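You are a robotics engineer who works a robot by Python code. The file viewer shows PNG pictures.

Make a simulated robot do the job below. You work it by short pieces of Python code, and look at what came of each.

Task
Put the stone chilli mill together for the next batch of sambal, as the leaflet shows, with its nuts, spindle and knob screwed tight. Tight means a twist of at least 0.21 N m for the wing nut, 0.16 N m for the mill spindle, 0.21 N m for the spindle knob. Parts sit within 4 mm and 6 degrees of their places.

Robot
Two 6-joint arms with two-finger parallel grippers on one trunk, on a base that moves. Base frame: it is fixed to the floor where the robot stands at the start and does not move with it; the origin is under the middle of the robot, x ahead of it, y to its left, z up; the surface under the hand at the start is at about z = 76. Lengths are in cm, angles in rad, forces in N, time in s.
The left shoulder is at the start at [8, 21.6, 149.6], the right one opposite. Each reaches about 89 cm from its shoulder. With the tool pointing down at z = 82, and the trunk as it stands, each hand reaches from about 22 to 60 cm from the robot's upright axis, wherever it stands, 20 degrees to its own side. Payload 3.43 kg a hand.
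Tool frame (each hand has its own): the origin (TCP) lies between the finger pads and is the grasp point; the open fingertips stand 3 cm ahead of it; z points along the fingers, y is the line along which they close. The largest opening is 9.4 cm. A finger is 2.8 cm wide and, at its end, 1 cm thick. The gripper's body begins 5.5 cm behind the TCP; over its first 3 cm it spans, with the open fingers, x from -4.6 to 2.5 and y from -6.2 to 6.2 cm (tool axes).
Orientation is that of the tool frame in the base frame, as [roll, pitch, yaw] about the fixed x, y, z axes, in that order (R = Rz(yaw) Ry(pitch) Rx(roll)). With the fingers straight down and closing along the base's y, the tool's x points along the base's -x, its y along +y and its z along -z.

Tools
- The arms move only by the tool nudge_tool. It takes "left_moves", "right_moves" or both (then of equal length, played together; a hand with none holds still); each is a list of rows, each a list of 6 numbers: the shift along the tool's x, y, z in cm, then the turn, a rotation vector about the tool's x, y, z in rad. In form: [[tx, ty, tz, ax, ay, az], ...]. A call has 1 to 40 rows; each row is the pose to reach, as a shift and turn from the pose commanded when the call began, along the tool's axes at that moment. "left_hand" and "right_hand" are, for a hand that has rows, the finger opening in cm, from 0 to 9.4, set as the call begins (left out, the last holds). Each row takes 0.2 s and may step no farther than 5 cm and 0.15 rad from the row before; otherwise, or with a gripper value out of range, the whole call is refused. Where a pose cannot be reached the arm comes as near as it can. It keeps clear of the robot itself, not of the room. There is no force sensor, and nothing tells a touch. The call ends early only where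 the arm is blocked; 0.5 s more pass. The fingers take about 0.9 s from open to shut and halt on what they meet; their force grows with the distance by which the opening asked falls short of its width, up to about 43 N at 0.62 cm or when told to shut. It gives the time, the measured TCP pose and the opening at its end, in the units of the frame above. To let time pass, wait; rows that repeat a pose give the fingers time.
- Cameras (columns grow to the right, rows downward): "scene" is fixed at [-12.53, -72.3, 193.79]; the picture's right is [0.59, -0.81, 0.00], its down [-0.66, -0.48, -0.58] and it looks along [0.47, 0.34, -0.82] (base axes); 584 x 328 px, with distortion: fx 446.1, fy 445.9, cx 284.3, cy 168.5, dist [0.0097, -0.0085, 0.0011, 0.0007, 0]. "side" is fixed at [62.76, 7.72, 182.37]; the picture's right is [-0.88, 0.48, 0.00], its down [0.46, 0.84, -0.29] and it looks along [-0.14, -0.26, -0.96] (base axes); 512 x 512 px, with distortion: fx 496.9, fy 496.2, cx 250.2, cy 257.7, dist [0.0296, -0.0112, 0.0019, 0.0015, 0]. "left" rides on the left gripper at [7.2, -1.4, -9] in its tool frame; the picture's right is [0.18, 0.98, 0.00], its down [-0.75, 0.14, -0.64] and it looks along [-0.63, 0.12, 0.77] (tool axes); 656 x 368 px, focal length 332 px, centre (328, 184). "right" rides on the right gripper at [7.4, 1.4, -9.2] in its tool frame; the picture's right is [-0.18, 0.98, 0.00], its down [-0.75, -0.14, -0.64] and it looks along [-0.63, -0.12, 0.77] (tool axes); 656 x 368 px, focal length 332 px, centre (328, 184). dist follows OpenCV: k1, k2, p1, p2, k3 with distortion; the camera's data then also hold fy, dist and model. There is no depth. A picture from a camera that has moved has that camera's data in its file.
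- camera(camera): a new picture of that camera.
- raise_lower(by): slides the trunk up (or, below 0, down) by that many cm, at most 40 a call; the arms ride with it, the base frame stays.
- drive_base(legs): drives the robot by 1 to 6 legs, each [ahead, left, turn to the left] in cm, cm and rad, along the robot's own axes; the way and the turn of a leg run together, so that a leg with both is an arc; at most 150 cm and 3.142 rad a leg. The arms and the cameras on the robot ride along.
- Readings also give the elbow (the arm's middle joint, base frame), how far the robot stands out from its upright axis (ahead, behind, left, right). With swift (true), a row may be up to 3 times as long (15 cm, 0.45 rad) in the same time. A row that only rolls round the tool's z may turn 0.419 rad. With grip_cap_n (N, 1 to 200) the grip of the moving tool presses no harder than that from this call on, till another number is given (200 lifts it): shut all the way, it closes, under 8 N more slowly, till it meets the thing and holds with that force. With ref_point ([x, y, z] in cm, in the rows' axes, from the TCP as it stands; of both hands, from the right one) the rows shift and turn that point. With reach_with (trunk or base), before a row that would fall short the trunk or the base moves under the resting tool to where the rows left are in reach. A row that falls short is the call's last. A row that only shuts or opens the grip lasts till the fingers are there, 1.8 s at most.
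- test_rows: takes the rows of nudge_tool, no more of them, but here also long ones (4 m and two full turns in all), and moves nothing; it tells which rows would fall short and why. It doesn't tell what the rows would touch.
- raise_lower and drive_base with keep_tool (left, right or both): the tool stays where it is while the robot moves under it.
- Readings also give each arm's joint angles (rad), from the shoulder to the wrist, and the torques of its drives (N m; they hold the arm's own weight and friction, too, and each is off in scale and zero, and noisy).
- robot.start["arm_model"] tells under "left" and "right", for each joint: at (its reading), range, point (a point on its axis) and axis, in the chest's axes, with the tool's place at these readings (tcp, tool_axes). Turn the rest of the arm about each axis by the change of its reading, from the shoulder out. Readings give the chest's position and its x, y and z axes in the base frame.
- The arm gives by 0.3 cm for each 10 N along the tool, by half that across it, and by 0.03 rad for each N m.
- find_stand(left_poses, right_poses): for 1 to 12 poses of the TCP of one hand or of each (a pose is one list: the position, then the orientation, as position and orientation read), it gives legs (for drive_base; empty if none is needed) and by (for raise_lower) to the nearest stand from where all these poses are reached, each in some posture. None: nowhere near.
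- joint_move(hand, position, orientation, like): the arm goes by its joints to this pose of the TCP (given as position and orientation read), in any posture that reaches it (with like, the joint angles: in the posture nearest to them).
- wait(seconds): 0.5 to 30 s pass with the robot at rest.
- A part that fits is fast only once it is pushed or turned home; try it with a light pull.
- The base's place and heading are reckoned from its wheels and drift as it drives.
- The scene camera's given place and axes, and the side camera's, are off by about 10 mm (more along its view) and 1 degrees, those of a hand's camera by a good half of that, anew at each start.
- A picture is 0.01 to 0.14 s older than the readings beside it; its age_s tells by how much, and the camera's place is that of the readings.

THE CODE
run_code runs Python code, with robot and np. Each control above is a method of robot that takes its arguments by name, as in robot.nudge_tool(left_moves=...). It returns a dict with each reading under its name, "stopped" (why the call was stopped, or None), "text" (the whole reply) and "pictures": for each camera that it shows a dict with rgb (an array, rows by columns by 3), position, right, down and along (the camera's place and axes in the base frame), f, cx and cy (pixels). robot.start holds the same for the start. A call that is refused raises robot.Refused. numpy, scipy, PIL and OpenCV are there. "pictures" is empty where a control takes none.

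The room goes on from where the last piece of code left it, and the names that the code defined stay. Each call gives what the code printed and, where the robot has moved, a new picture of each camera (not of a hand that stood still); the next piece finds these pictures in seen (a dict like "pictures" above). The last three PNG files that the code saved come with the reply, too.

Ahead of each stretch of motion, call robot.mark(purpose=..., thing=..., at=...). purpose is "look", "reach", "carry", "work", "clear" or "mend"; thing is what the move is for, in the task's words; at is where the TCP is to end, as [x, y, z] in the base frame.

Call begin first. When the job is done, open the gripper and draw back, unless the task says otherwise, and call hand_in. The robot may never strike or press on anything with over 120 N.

Request:
begin()

```text
The code runs in /workdir/runs/start0.
clock: 0.0
left_position: [53.12, -1.11, 108.33]
left_orientation: [-3.141, 0.0, -3.141]
left_gripper_width: 9.41
left_joint angles: [-0.466, 0.48, 0.0, 1.517, 0.0, -1.998, 0.464]
left_joint torques: [-0.39, 17.5, -0.19, 6.49, -0.08, -0.14, 0.02]
left_elbow: [25.95, 12.61, 119.01]
right_position: [45.7, -47.42, 102.74]
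right_orientation: [3.141, 0.0, 3.141]
right_gripper_width: 9.42
right_joint angles: [0.599, 0.311, 0.0, 1.6, 0.0, -1.911, -0.599]
right_joint torques: [0.33, 14.74, 0.18, 6.23, -0.05, 0.06, 0.03]
right_elbow: [19.98, -29.79, 116.14]
trunk travel left (down, up): [-82.7, 1.3]
robot x, y, heading: [0.16, -0.09, 0.001]
stands out: [58.4, 33.2, 30.9, 53.6]
chest position: [0.03, 0.04, 149.5]
chest axes: [[1.0, 0.0, -0.0002], [0.0, 1.0, 0.0001], [0.0002, -0.0001, 1.0]]
at 0 s; pictures: scene, right, left, side
```

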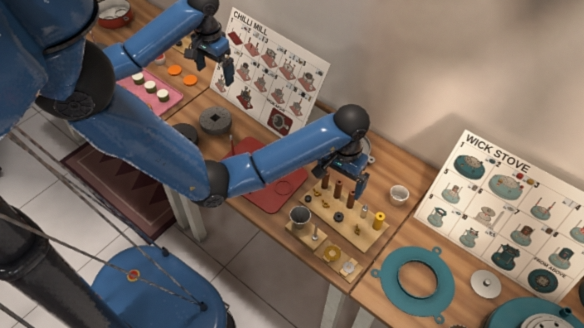

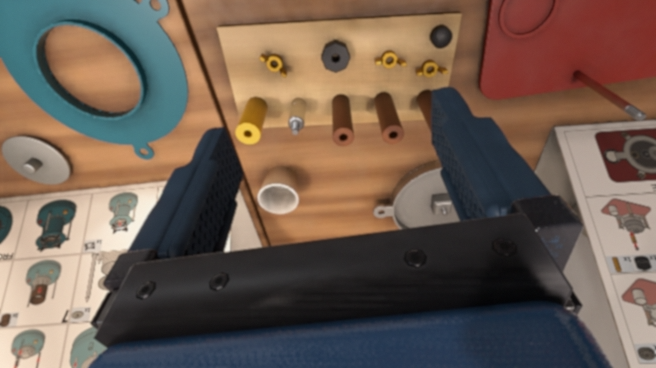

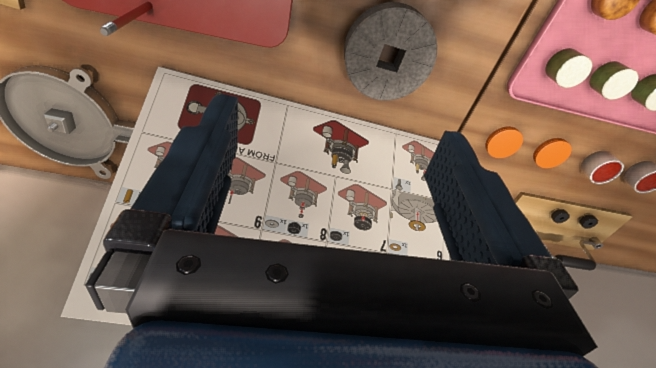

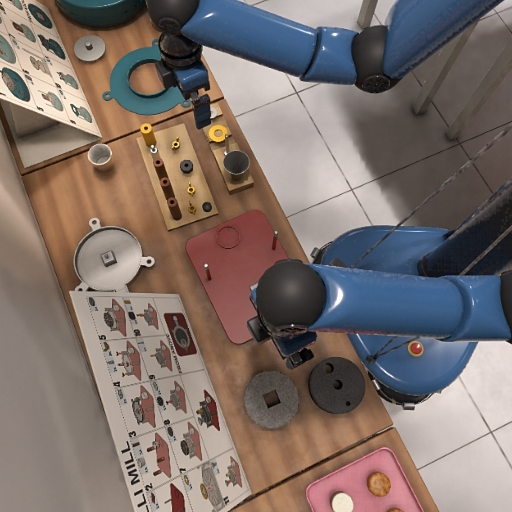

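```python
import cv2, os, json
from PIL import Image
print(robot.start.keys())
print(robot.start['text'][:3000])
for k,v in robot.start['pictures'].items():
    print(k, {kk:(vv if kk!='rgb' else vv.shape) for kk,vv in v.items()})
print(robot.start['arm_model'])
P0=robot.start['pictures']
def crop(img,x0,y0,x1,y1,s,name,rot=None):
    im=Image.fromarray(np.asarray(img)[y0:y1,x0:x1].astype(np.uint8)).resize((int((x1-x0)*s),int((y1-y0)*s)),Image.LANCZOS)
    if rot: im=im.rotate(rot,expand=True,resample=Image.BICUBIC)
    im.save(name)
crop(P0['scene']['rgb'],200,0,340,145,7,'a.png')
crop(P0['side']['rgb'],60,280,260,512,5,'b.png',rot=-108)
crop(P0['left']['rgb'],100,60,480,260,3.5,'c.png',rot=180)
```

```text
dict_keys(['stopped', 'text', 'clock', 'left_position', 'left_orientation', 'left_gripper_width', 'left_joint angles', 'left_joint torques', 'left_elbow', 'right_position', 'right_orientation', 'right_gripper_width', 'right_joint angles', 'right_joint torques', 'right_elbow', 'trunk travel left (down, up)', 'robot x, y, heading', 'stands out', 'chest position', 'chest axes', 'pictures', 'arm_model'])
clock: 0.0
left_position: [53.12, -1.11, 108.33]
left_orientation: [-3.141, 0.0, -3.141]
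left_gripper_width: 9.41
left_joint angles: [-0.466, 0.48, 0.0, 1.517, 0.0, -1.998, 0.464]
left_joint torques: [-0.39, 17.5, -0.19, 6.49, -0.08, -0.14, 0.02]
left_elbow: [25.95, 12.61, 119.01]
right_position: [45.7, -47.42, 102.74]
right_orientation: [3.141, 0.0, 3.141]
right_gripper_width: 9.42
right_joint angles: [0.599, 0.311, 0.0, 1.6, 0.0, -1.911, -0.599]
right_joint torques: [0.33, 14.74, 0.18, 6.23, -0.05, 0.06, 0.03]
right_elbow: [19.98, -29.79, 116.14]
trunk travel left (down, up): [-82.7, 1.3]
robot x, y, heading: [0.16, -0.09, 0.001]
stands out: [58.4, 33.2, 30.9, 53.6]
chest position: [0.03, 0.04, 149.5]
chest axes: [[1.0, 0.0, -0.0002], [0.0, 1.0, 0.0001], [0.0002, -0.0001, 1.0]]
scene {'position': array([-12.53, -72.3 , 193.79]), 'right': array([ 0.5883, -0.8087,  0.    ]), 'down': array([-0.6614, -0.4812, -0.5753]), 'along': array([ 0.4653,  0.3385, -0.8179]), 'f': 446.1, 'cx': 284.3, 'cy': 168.5, 'fy': 445.9, 'dist': array([ 0.0097, -0.0085,  0.0011,  0.0007,  0.    ]), 'model': 'radial', 'age_s': 0.07, 'rgb': (328, 584, 3)}
right {'position': array([ 38.37, -45.93, 111.76]), 'right': array([ 1.831e-01,  9.831e-01, -3.000e-04]), 'down': array([ 0.755 , -0.1404,  0.6405]), 'along': array([ 0.6296, -0.1175, -0.768 ]), 'f': 332.3, 'cx': 328.0, 'cy': 184.0, 'age_s': 0.039, 'rgb': (368, 656, 3)}
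left {'position': array([ 45.98,  -2.52, 117.38]), 'right': array([-1.836e-01,  9.830e-01, -3.000e-04]), 'down': array([0.7534, 0.141 , 0.6422]), 'along': array([ 0.6313,  0.1178, -0.7665]), 'f': 332.3, 'cx': 328.0, 'cy': 184.0, 'age_s': 0.023, 'rgb': (368, 656, 3)}
side {'position': array([ 62.76,   7.72, 182.37]), 'right': array([-0.8759,  0.4825,  0.    ]), 'down': array([ 0.4615,  0.8379, -0.2913]), 'along': array([-0.1405, -0.2551, -0.9566]), 'f': 496.9, 'cx': 250.2, 'cy': 257.7, 'fy': 496.2, 'dist': array([ 0.0296, -0.0112,  0.0019,  0.0015,  0.    ]), 'model': 'radial', 'age_s': 0.047, 'rgb': (512, 512, 3)}
{'left': {'at': [-0.46565, 0.48084, 0.0, 1.51687, -0.00035, -1.99753, 0.46496], 'range': [[-1.8675, 1.8675], [-1.15192, 2.16421], [0.0, 0.0], [0.03491, 2.56563], [-2.86234, 2.86234], [-2.00713, 2.00713], [-3.00197, 3.00197]], 'point': [[7.96, 21.58, 10.21], [7.96, 21.58, 0.02], [12.46, 19.32, -9.62], [25.88, 12.58, -30.4], [35.52, 7.73, -29.56], [53.08, -1.09, -20.61], [53.08, -1.09, -27.61]], 'axis': [[-0.0002, 0.0001, 1.0], [-0.449, -0.8935, 0.0], [0.0, 0.0, 0.0], [-0.449, -0.8935, 0.0], [-0.8132, 0.4087, -0.4143], [-0.4489, -0.8936, -0.0004], [-0.0005, -0.0001, 1.0]], 'slides': [False, False, False, False, False, False, False], 'tcp': [53.09, -1.09, -41.11], 'tool_axes': [[-1.0, 0.0005, -0.0005], [0.0005, 1.0, 0.0001], [0.0005, 0.0001, -1.0]]}, 'right': {'at': [0.59952, 0.31049, 0.0, 1.60082, 0.0, -1.91131, -0.59952], 'range': [[-1.8675, 1.8675], [-1.15192, 2.16421], [0.0, 0.0], [0.03491, 2.56563], [-2.86234, 2.86234], [-2.00713, 2.00713], [-3.00197, 3.00197]], 'point': [[7.96, -21.55, 10.21], [7.96, -21.55, 0.03], [10.71, -23.42, -10.33], [20.02, -29.79, -33.35], [28.95, -35.89, -33.44], [45.76, -47.37, -26.23], [45.76, -47.37, -33.23]], 'axis': [[0.0002, -0.0001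, -1.0], [-0.5642, -0.8256, 0.0], [0.0, 0.0, 0.0], [-0.5642, -0.8256, 0.0], [0.7781, -0.5318, 0.3342], [-0.5642, -0.8256, 0.0], [0.0002, -0.0002, -1.0]], 'slides': [False, False, False, False, False, False, False], 'tcp': [45.76, -47.38, -46.73], 'tool_axes': [[-1.0, 0.0001, -0.0002], [0.0001, 1.0, -0.0002], [0.0002, -0.0002, -1.0]]}}
at 0 s; pictures: a.png, b.png, c.png
```

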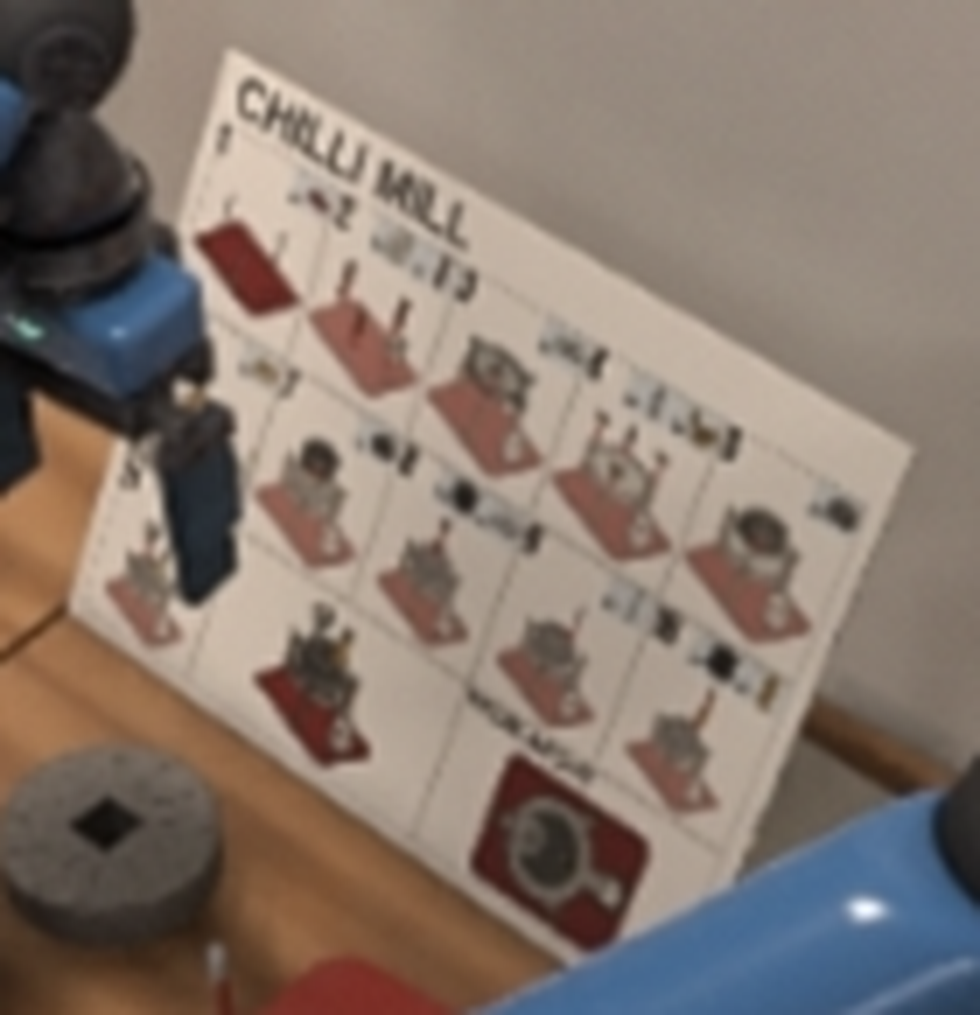

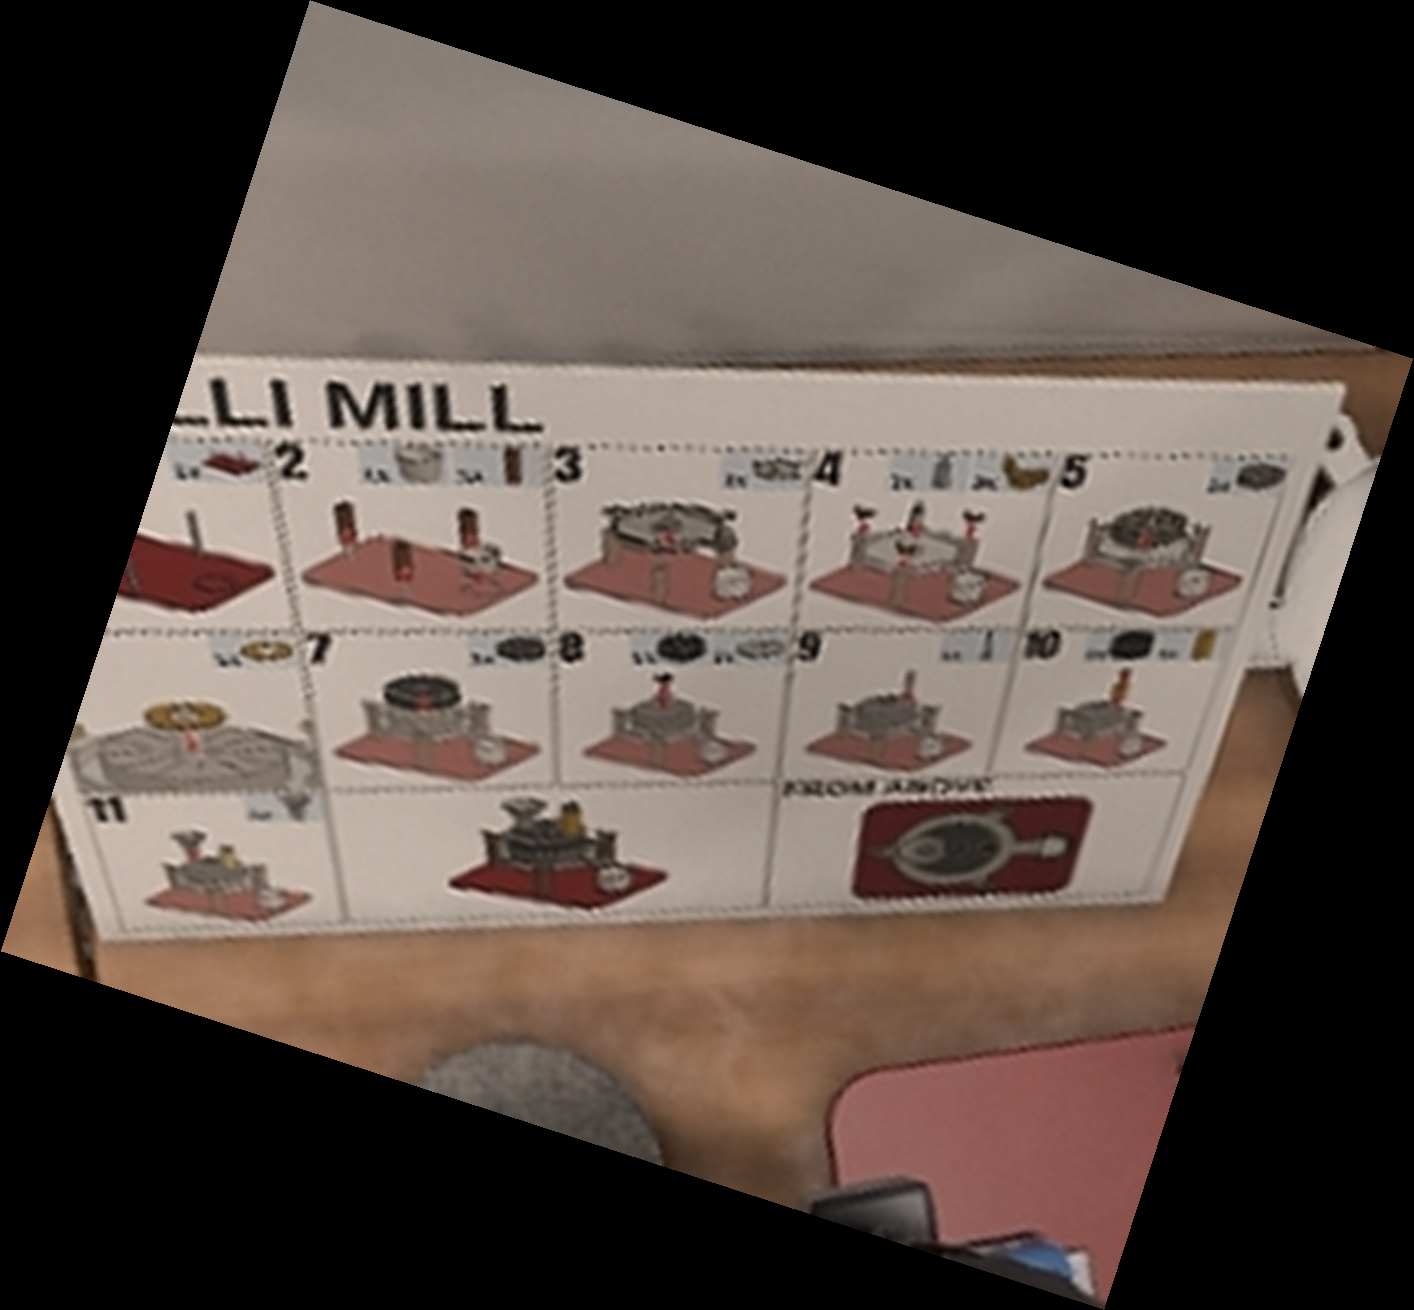

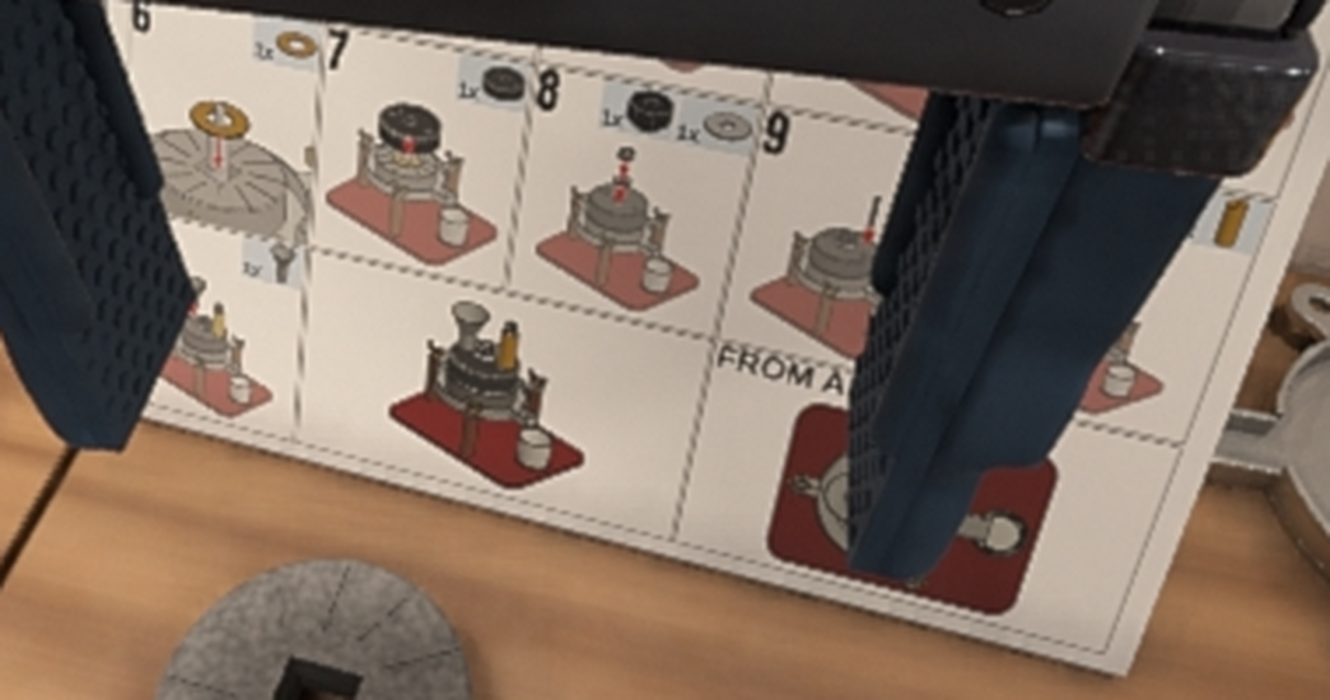

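```python
def avgcam(name,n=6):
    ps=[robot.camera(camera=name)['pictures'][name] for i in range(n)]
    p=dict(ps[-1]); p['rgb']=np.mean([q['rgb'].astype(float) for q in ps],0).round().astype(np.uint8)
    return p
A0={k:avgcam(k) for k in ['scene','side','left','right']}
crop(A0['side']['rgb'],60,90,310,310,5.5,'a.png')
crop(A0['scene']['rgb'],220,120,430,300,6,'b.png')
crop(A0['right']['rgb'],190,0,656,260,3,'c.png',rot=180)
```

```text
at 0 s; pictures: a.png, b.png, c.png
```

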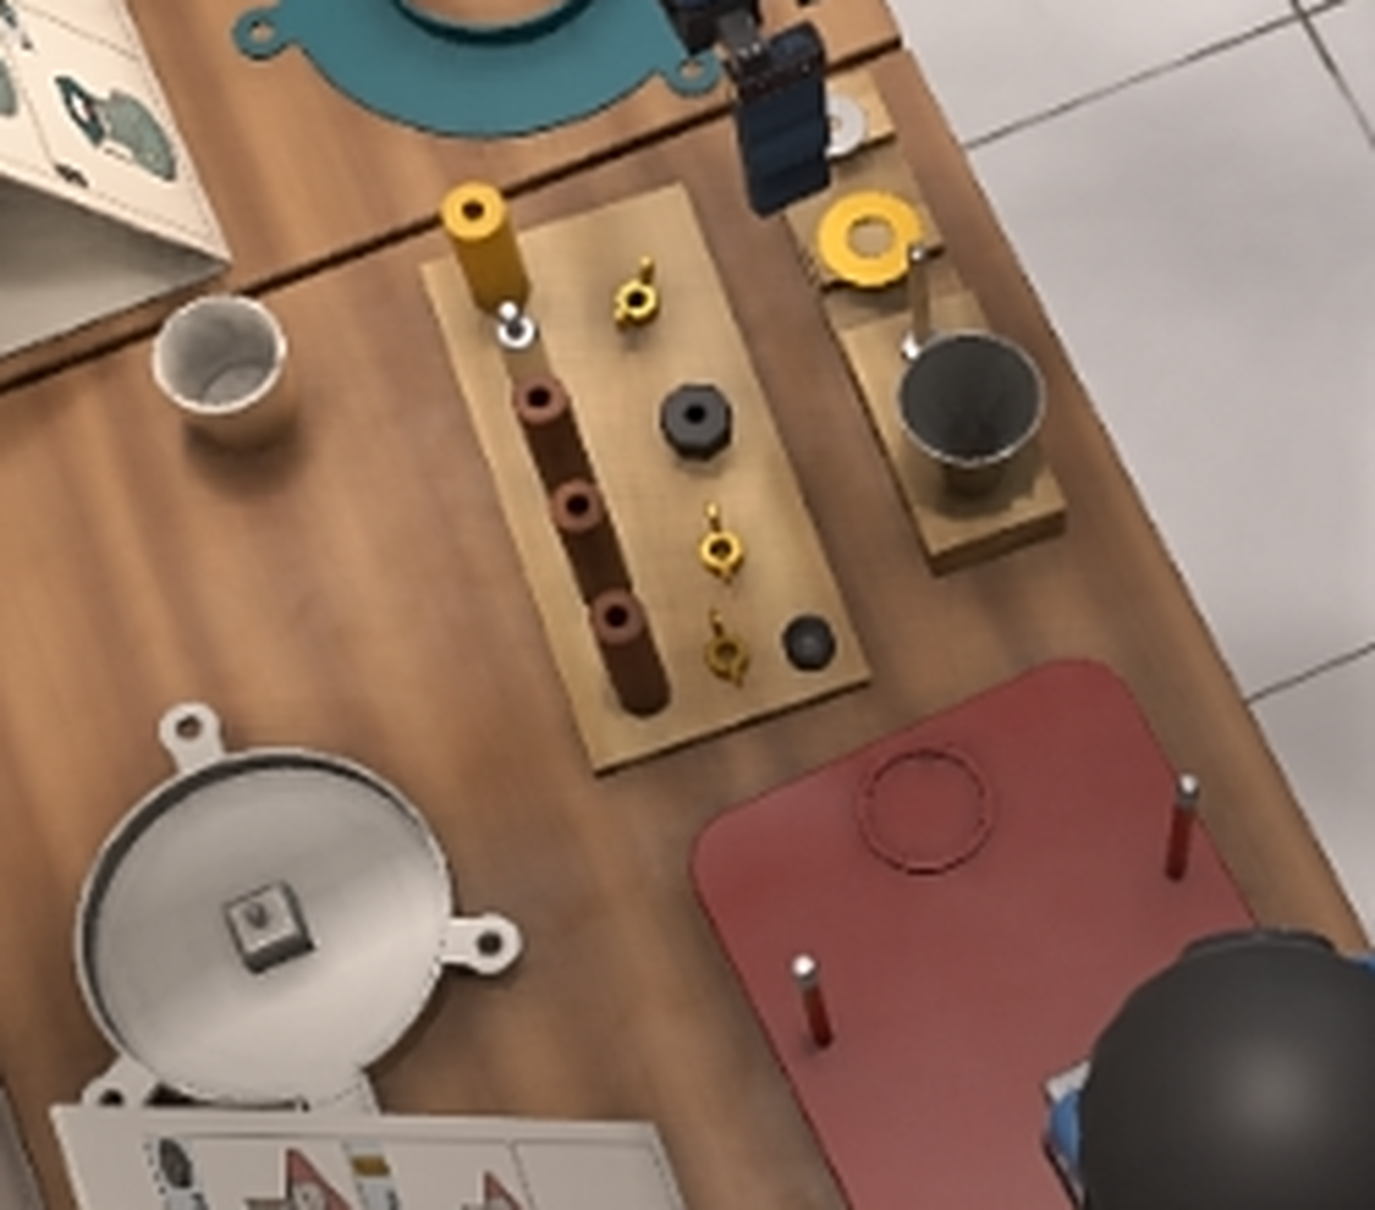

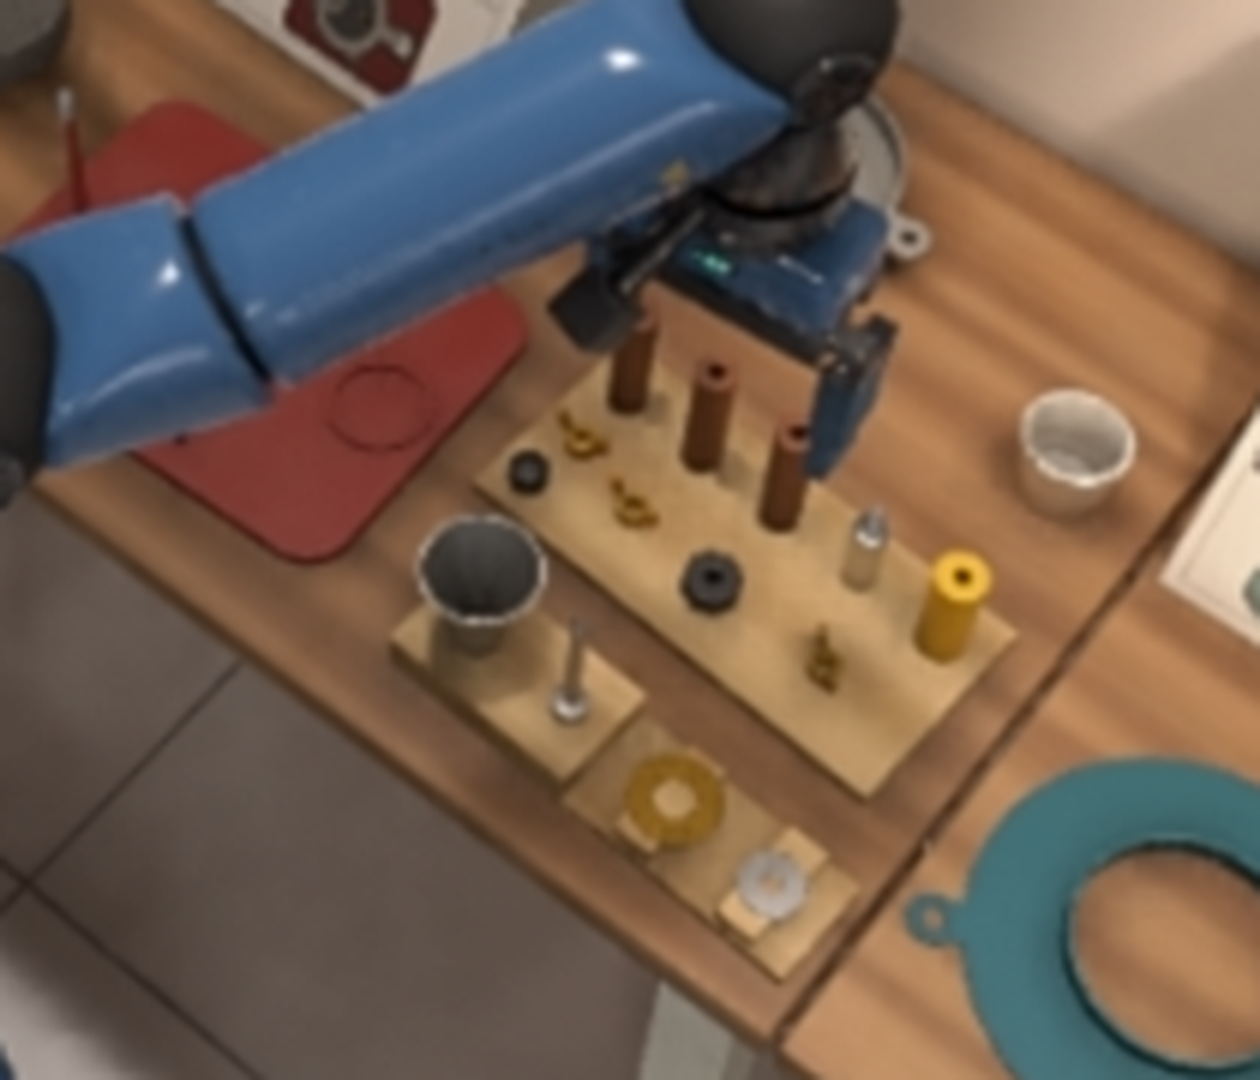

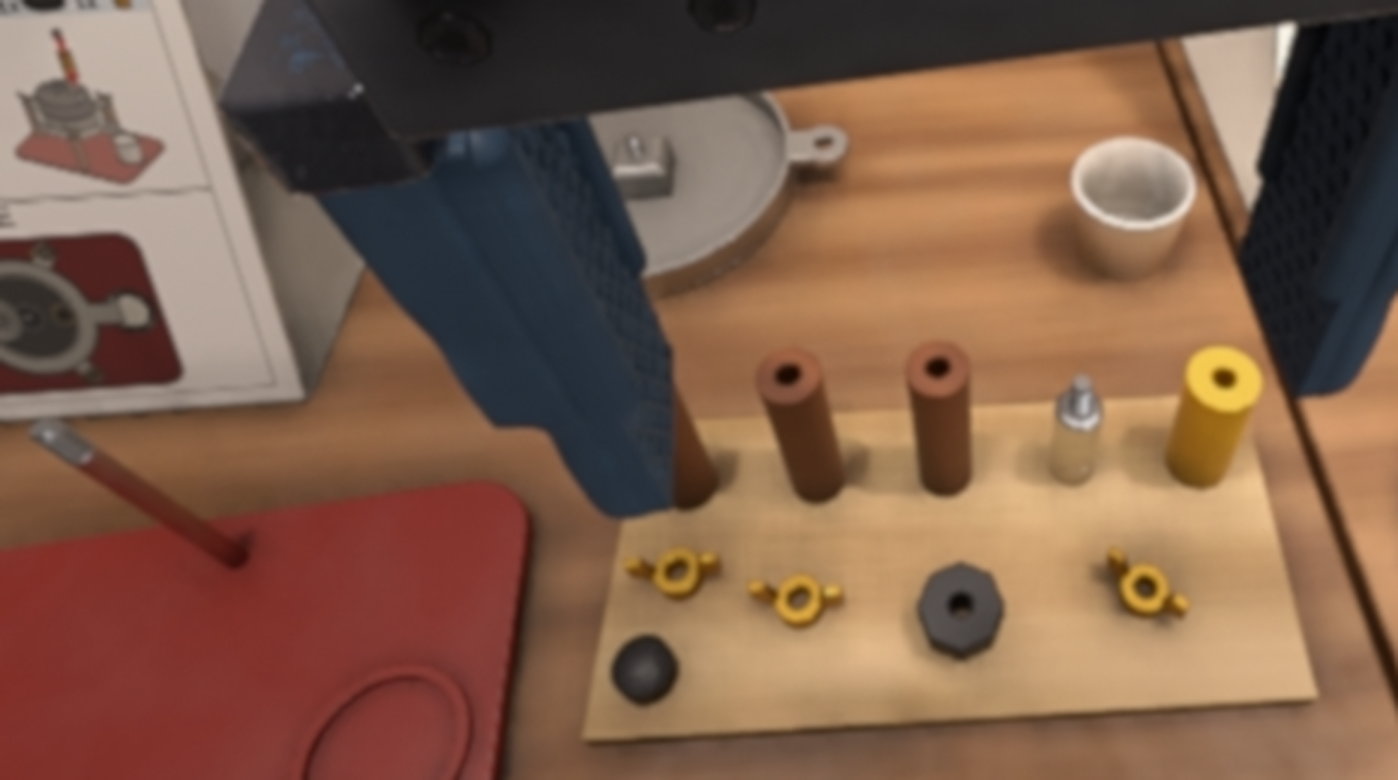

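```python
from scipy.spatial.transform import Rotation as Rot
from scipy.optimize import least_squares
np.set_printoptions(precision=2,suppress=True,linewidth=160)
def camR(p): return np.array([p['right'],p['down'],p['along']],float)
def Kd(p):
    K=np.array([[p['f'],0,p['cx']],[0,p.get('fy',p['f']),p['cy']],[0,0,1.]]); d=np.array(p.get('dist',np.zeros(5)),float); return K,d
def proj(p,X):
    X=np.atleast_2d(np.array(X,float)); c=(X-p['position'])@camR(p).T
    K,d=Kd(p); x=c[:,0]/c[:,2]; y=c[:,1]/c[:,2]; r2=x*x+y*y
    k=1+d[0]*r2+d[1]*r2*r2+d[4]*r2**3
    xd=x*k+2*d[2]*x*y+d[3]*(r2+2*x*x); yd=y*k+d[2]*(r2+2*y*y)+2*d[3]*x*y
    return np.stack([K[0,0]*xd+K[0,2],K[1,1]*yd+K[1,2]],1)
def ray(p,uv):
    K,d=Kd(p); n=cv2.undistortPoints(np.array(uv,float).reshape(-1,1,2),K,d).reshape(-1,2)
    v=np.c_[n,np.ones(len(n))]@camR(p); return v/np.linalg.norm(v,axis=1,keepdims=True)
def onz(p,uv,z):
    v=ray(p,uv); t=(z-p['position'][2])/v[:,2]; X=p['position']+v*t[:,None]; return X[0] if len(X)==1 else X
def tri(obs):
    A=np.zeros((3,3)); b=np.zeros(3)
    for p,uv in obs:
        v=ray(p,uv)[0]; M=np.eye(3)-np.outer(v,v); A+=M; b+=M@p['position']
    X=np.linalg.solve(A,b); return X,[np.round(proj(p,X)[0]-uv,1).tolist() for p,uv in obs]
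def ortho(p,x0,x1,y0,y1,z,s):
    # image up = +x, image left = +y
    xs=np.arange(x1,x0,-1/s); ys=np.arange(y1,y0,-1/s); Y,X=np.meshgrid(ys,xs)
    uv=proj(p,np.stack([X.ravel(),Y.ravel(),np.full(X.size,z)],1)).reshape(X.shape+(2,)).astype(np.float32)
    return cv2.remap(p['rgb'],uv[...,0],uv[...,1],cv2.INTER_CUBIC)
def orthogrid(p,x0,x1,y0,y1,z,s,step=5):
    im=ortho(p,x0,x1,y0,y1,z,s).copy()
    for x in np.arange(np.ceil(x0/step)*step,x1,step):
        r=int(round((x1-x)*s)); ov=im.copy(); cv2.line(ov,(0,r),(im.shape[1],r),(0,255,255),1); im=cv2.addWeighted(ov,.35,im,.65,0); cv2.putText(im,'%g'%x,(2,r-2),0,.45,(255,255,255),1)
    for y in np.arange(np.ceil(y0/step)*step,y1,step):
        c=int(round((y1-y)*s)); ov=im.copy(); cv2.line(ov,(c,0),(c,im.shape[0]),(0,255,255),1); im=cv2.addWeighted(ov,.35,im,.65,0); cv2.putText(im,'%g'%y,(c+2,12),0,.45,(255,255,255),1)
    return im
def save(im,name): Image.fromarray(im).save(name)
save(orthogrid(A0['side'],20,90,-70,30,76,14),'a.png')
save(orthogrid(A0['scene'],20,90,-70,30,76,14),'b.png')
print(robot.camera(camera='right')['text'])
```

```text
taken
at 0 s; pictures: a.png, b.png
```

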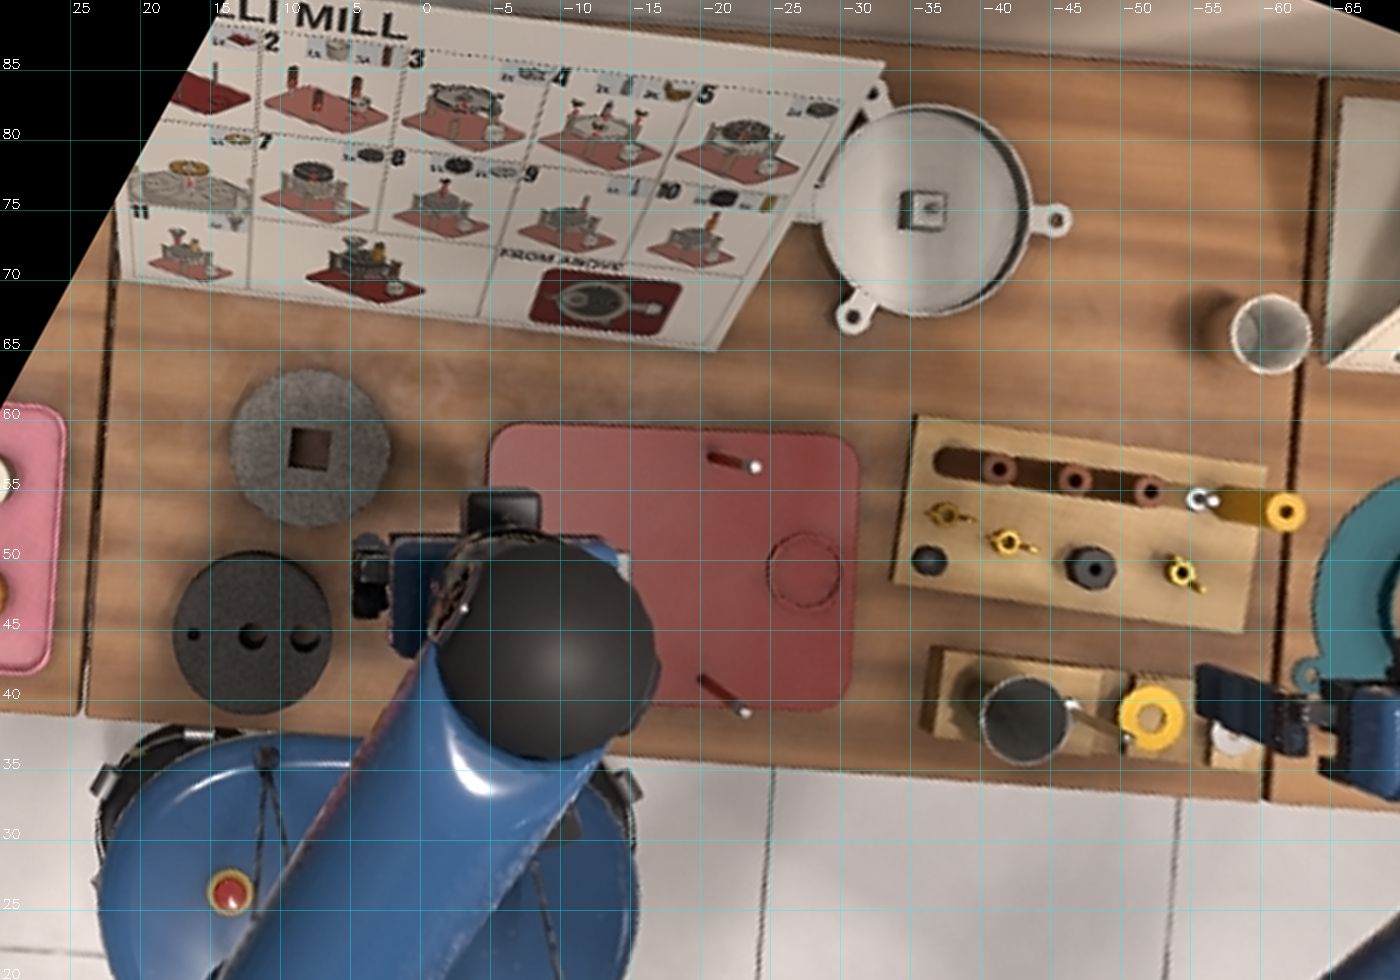

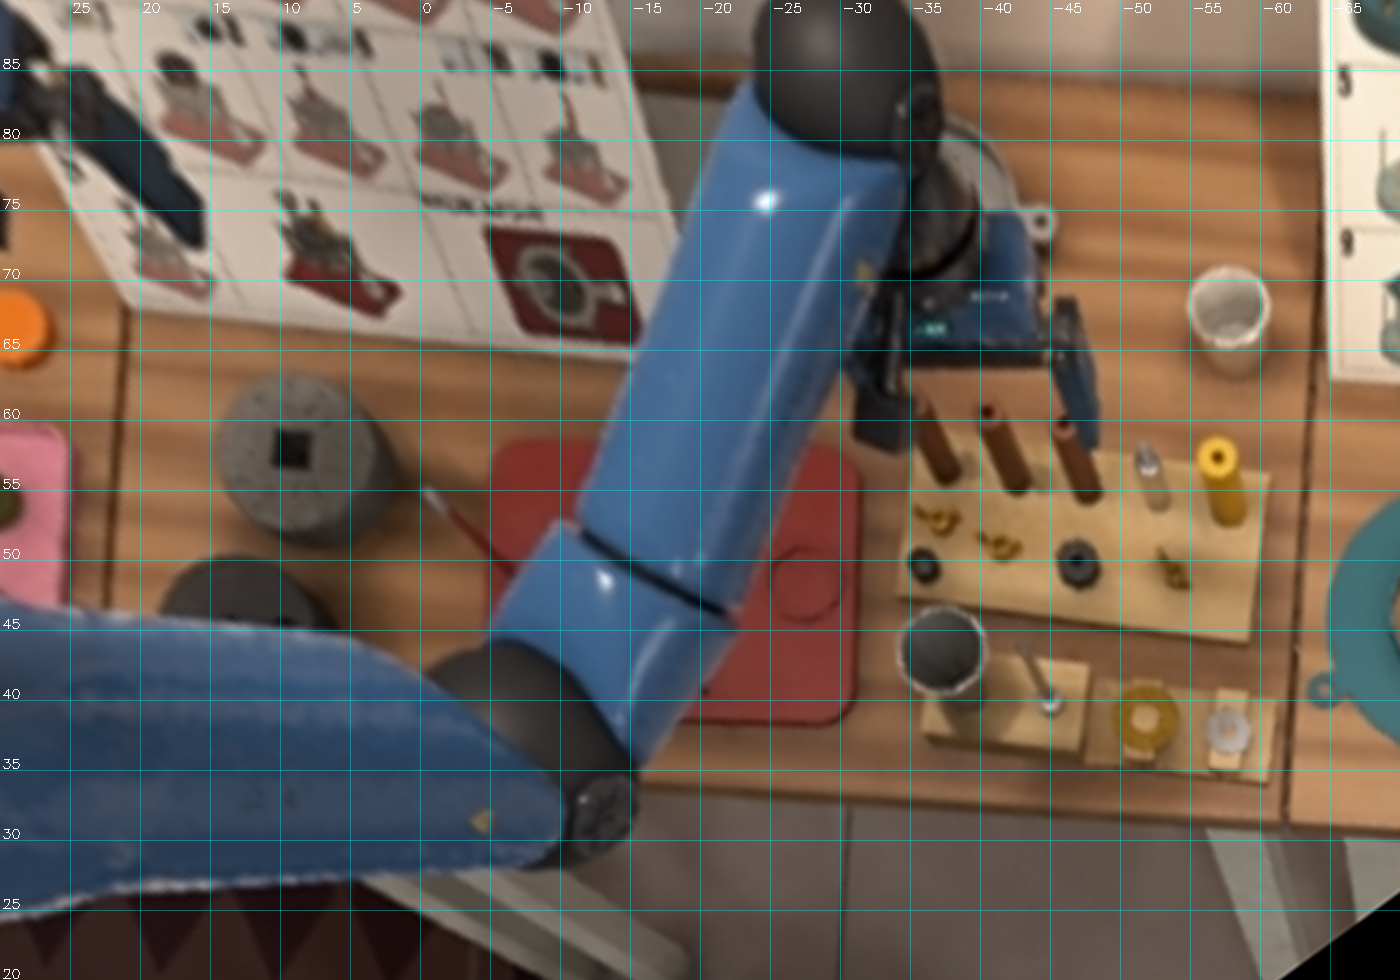

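```python
def zoom(img,x0,y0,x1,y1,s,name=None,tick=10,pts=None,gain=1.0,gamma=1.0):
    a=np.asarray(img).astype(np.float32)
    M=np.array([[1/s,0,x0+0.5/s-0.5],[0,1/s,y0+0.5/s-0.5]])
    im=cv2.warpAffine(a,M,(int((x1-x0)*s),int((y1-y0)*s)),flags=cv2.INTER_CUBIC|cv2.WARP_INVERSE_MAP)
    im=(255*np.clip(im*gain/255,0,1)**gamma).astype(np.uint8)
    f=lambda u,v:((u-x0+0.5)*s-0.5,(v-y0+0.5)*s-0.5)
    if tick:
        for u in range(int(np.ceil(x0/tick)*tick),x1,tick):
            c=int(round(f(u,0)[0])); cv2.line(im,(c,0),(c,8),(0,255,255),1); cv2.putText(im,str(u),(c-12,20),0,.38,(0,255,255),1)
        for v in range(int(np.ceil(y0/tick)*tick),y1,tick):
            r=int(round(f(0,v)[1])); cv2.line(im,(0,r),(8,r),(0,255,255),1); cv2.putText(im,str(v),(10,r+4),0,.38,(0,255,255),1)
    if pts is not None:
        cols=[(0,255,0),(255,0,255),(0,200,255),(255,255,0),(255,80,80)]
        if not isinstance(pts,list): pts=[pts]
        for i,pp in enumerate(pts):
            for u,v in np.atleast_2d(pp):
                if not np.isfinite(u+v) or abs(u)>5000 or abs(v)>5000: continue
                c,r=f(u,v); cv2.circle(im,(int(round(c*16)),int(round(r*16))),20,cols[i%5],-1,cv2.LINE_AA,4)
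    if name: save(im,name)
    return im
zoom(A0['side']['rgb'],230,340,380,440,9,'a.png',gamma=0.7)
zoom(A0['left']['rgb'],320,0,470,120,8,'b.png',gamma=0.7)
zoom(A0['left']['rgb'],0,0,200,200,6,'c.png',gamma=0.8)
```

```text
at 0 s; pictures: a.png, b.png, c.png
```

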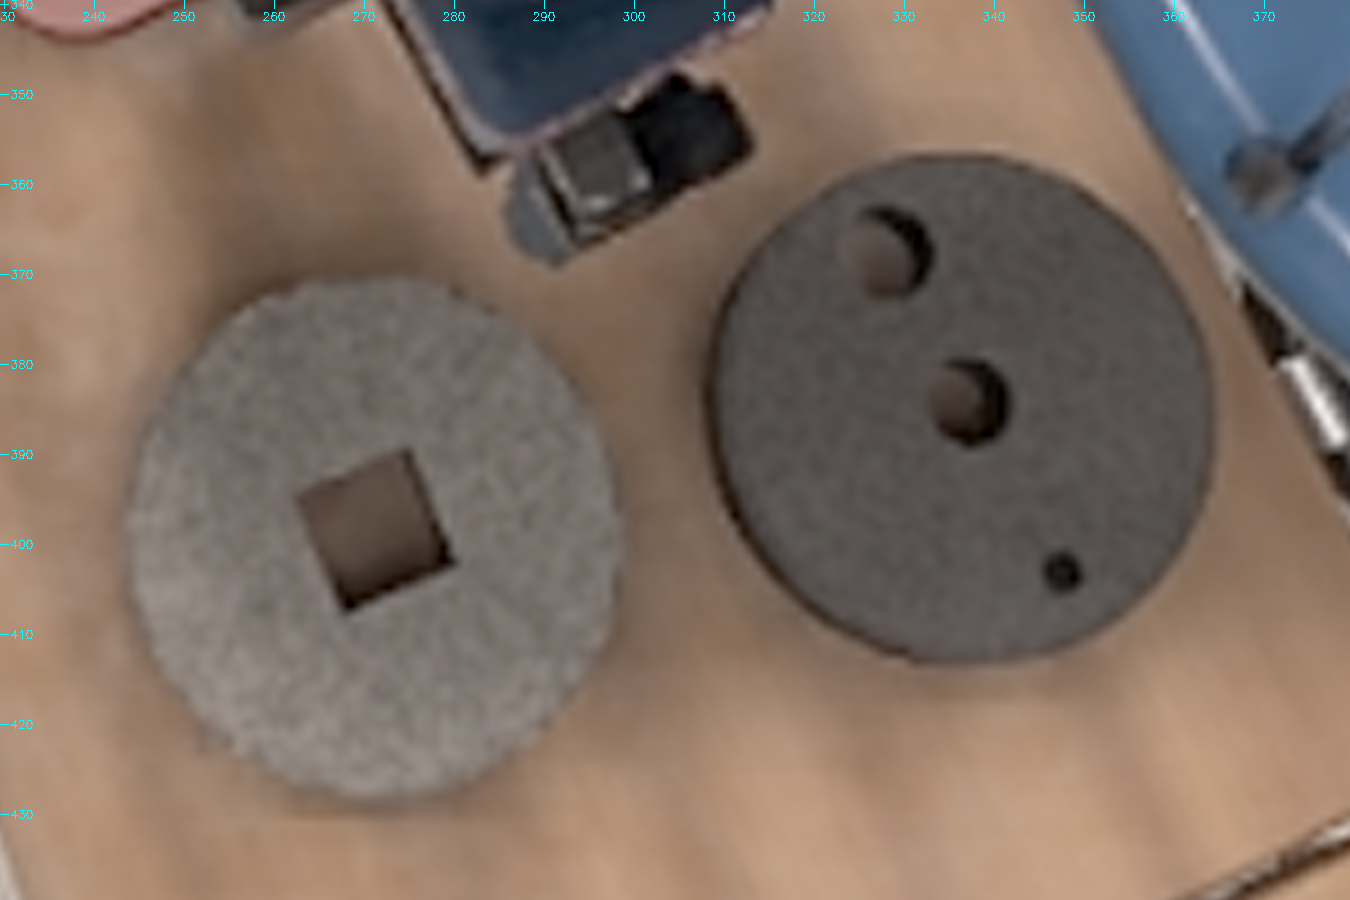

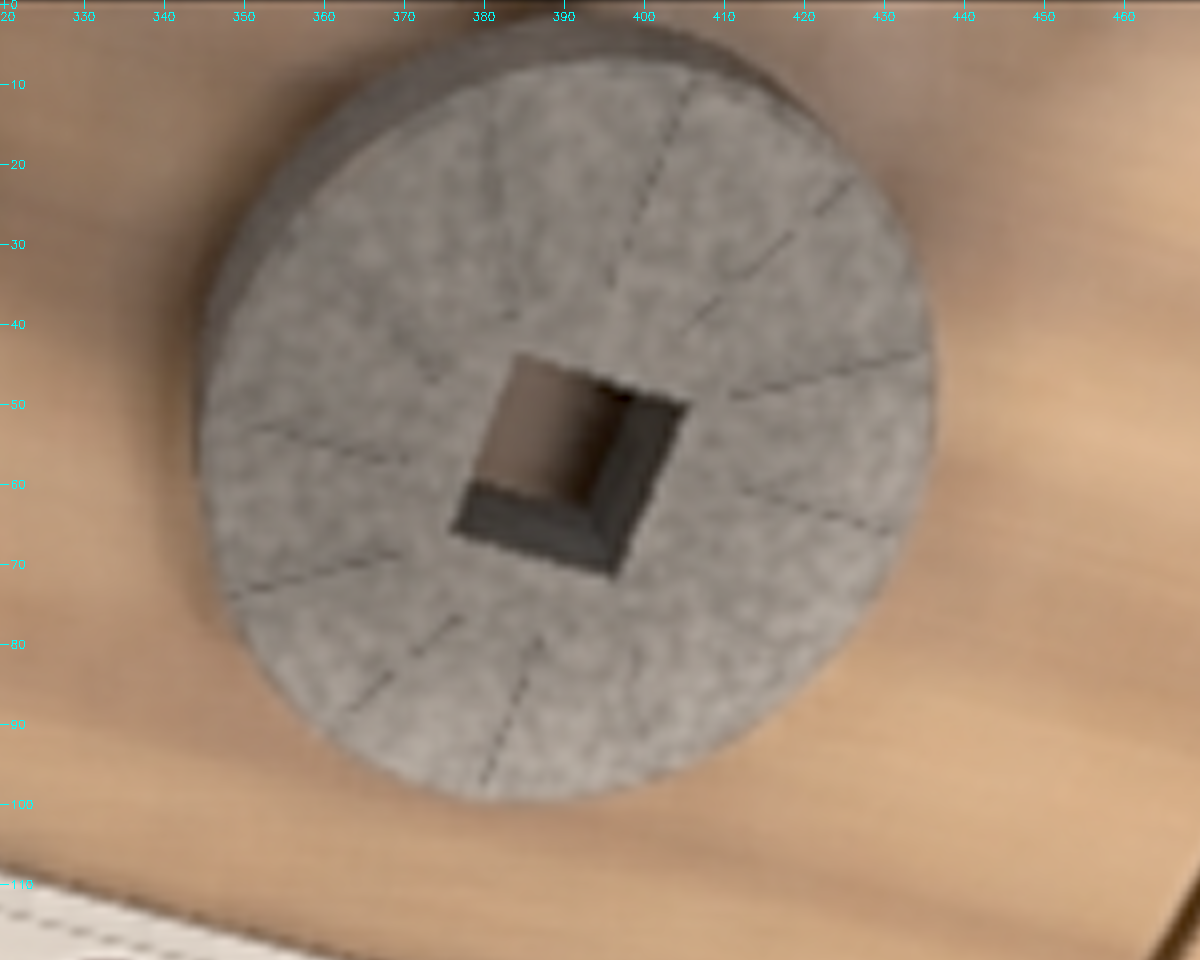

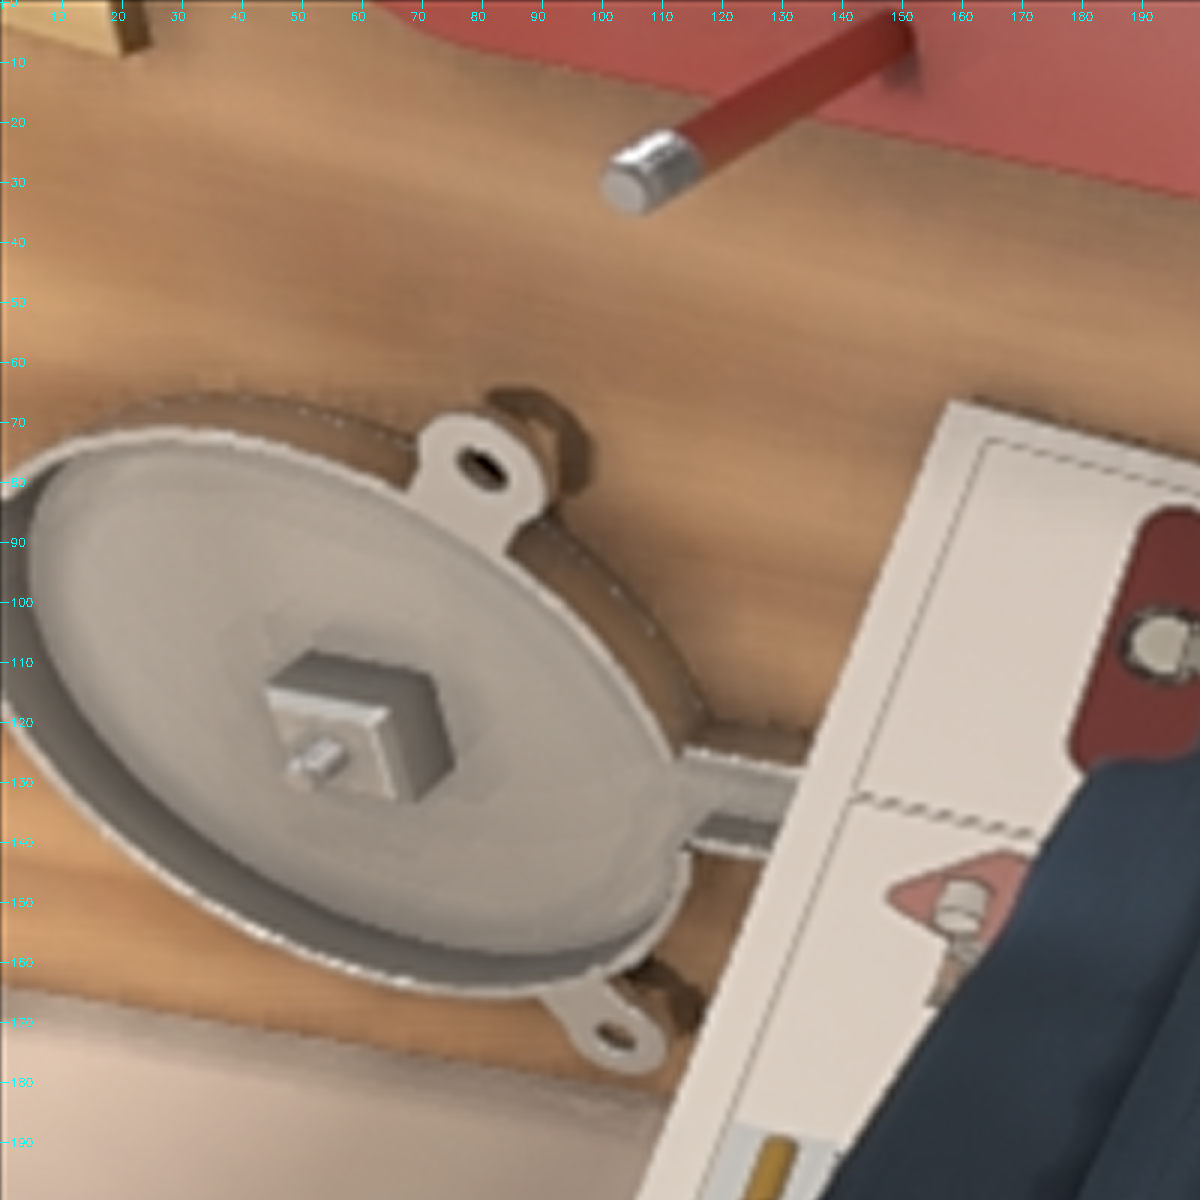

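```python
zoom(A0['side']['rgb'],125,105,265,240,9,'a.png')
zoom(A0['scene']['rgb'],275,160,420,295,9,'b.png')
zoom(A0['right']['rgb'],205,0,485,225,5,'c.png')
```

```text
at 0 s; pictures: a.png, b.png, c.png
```

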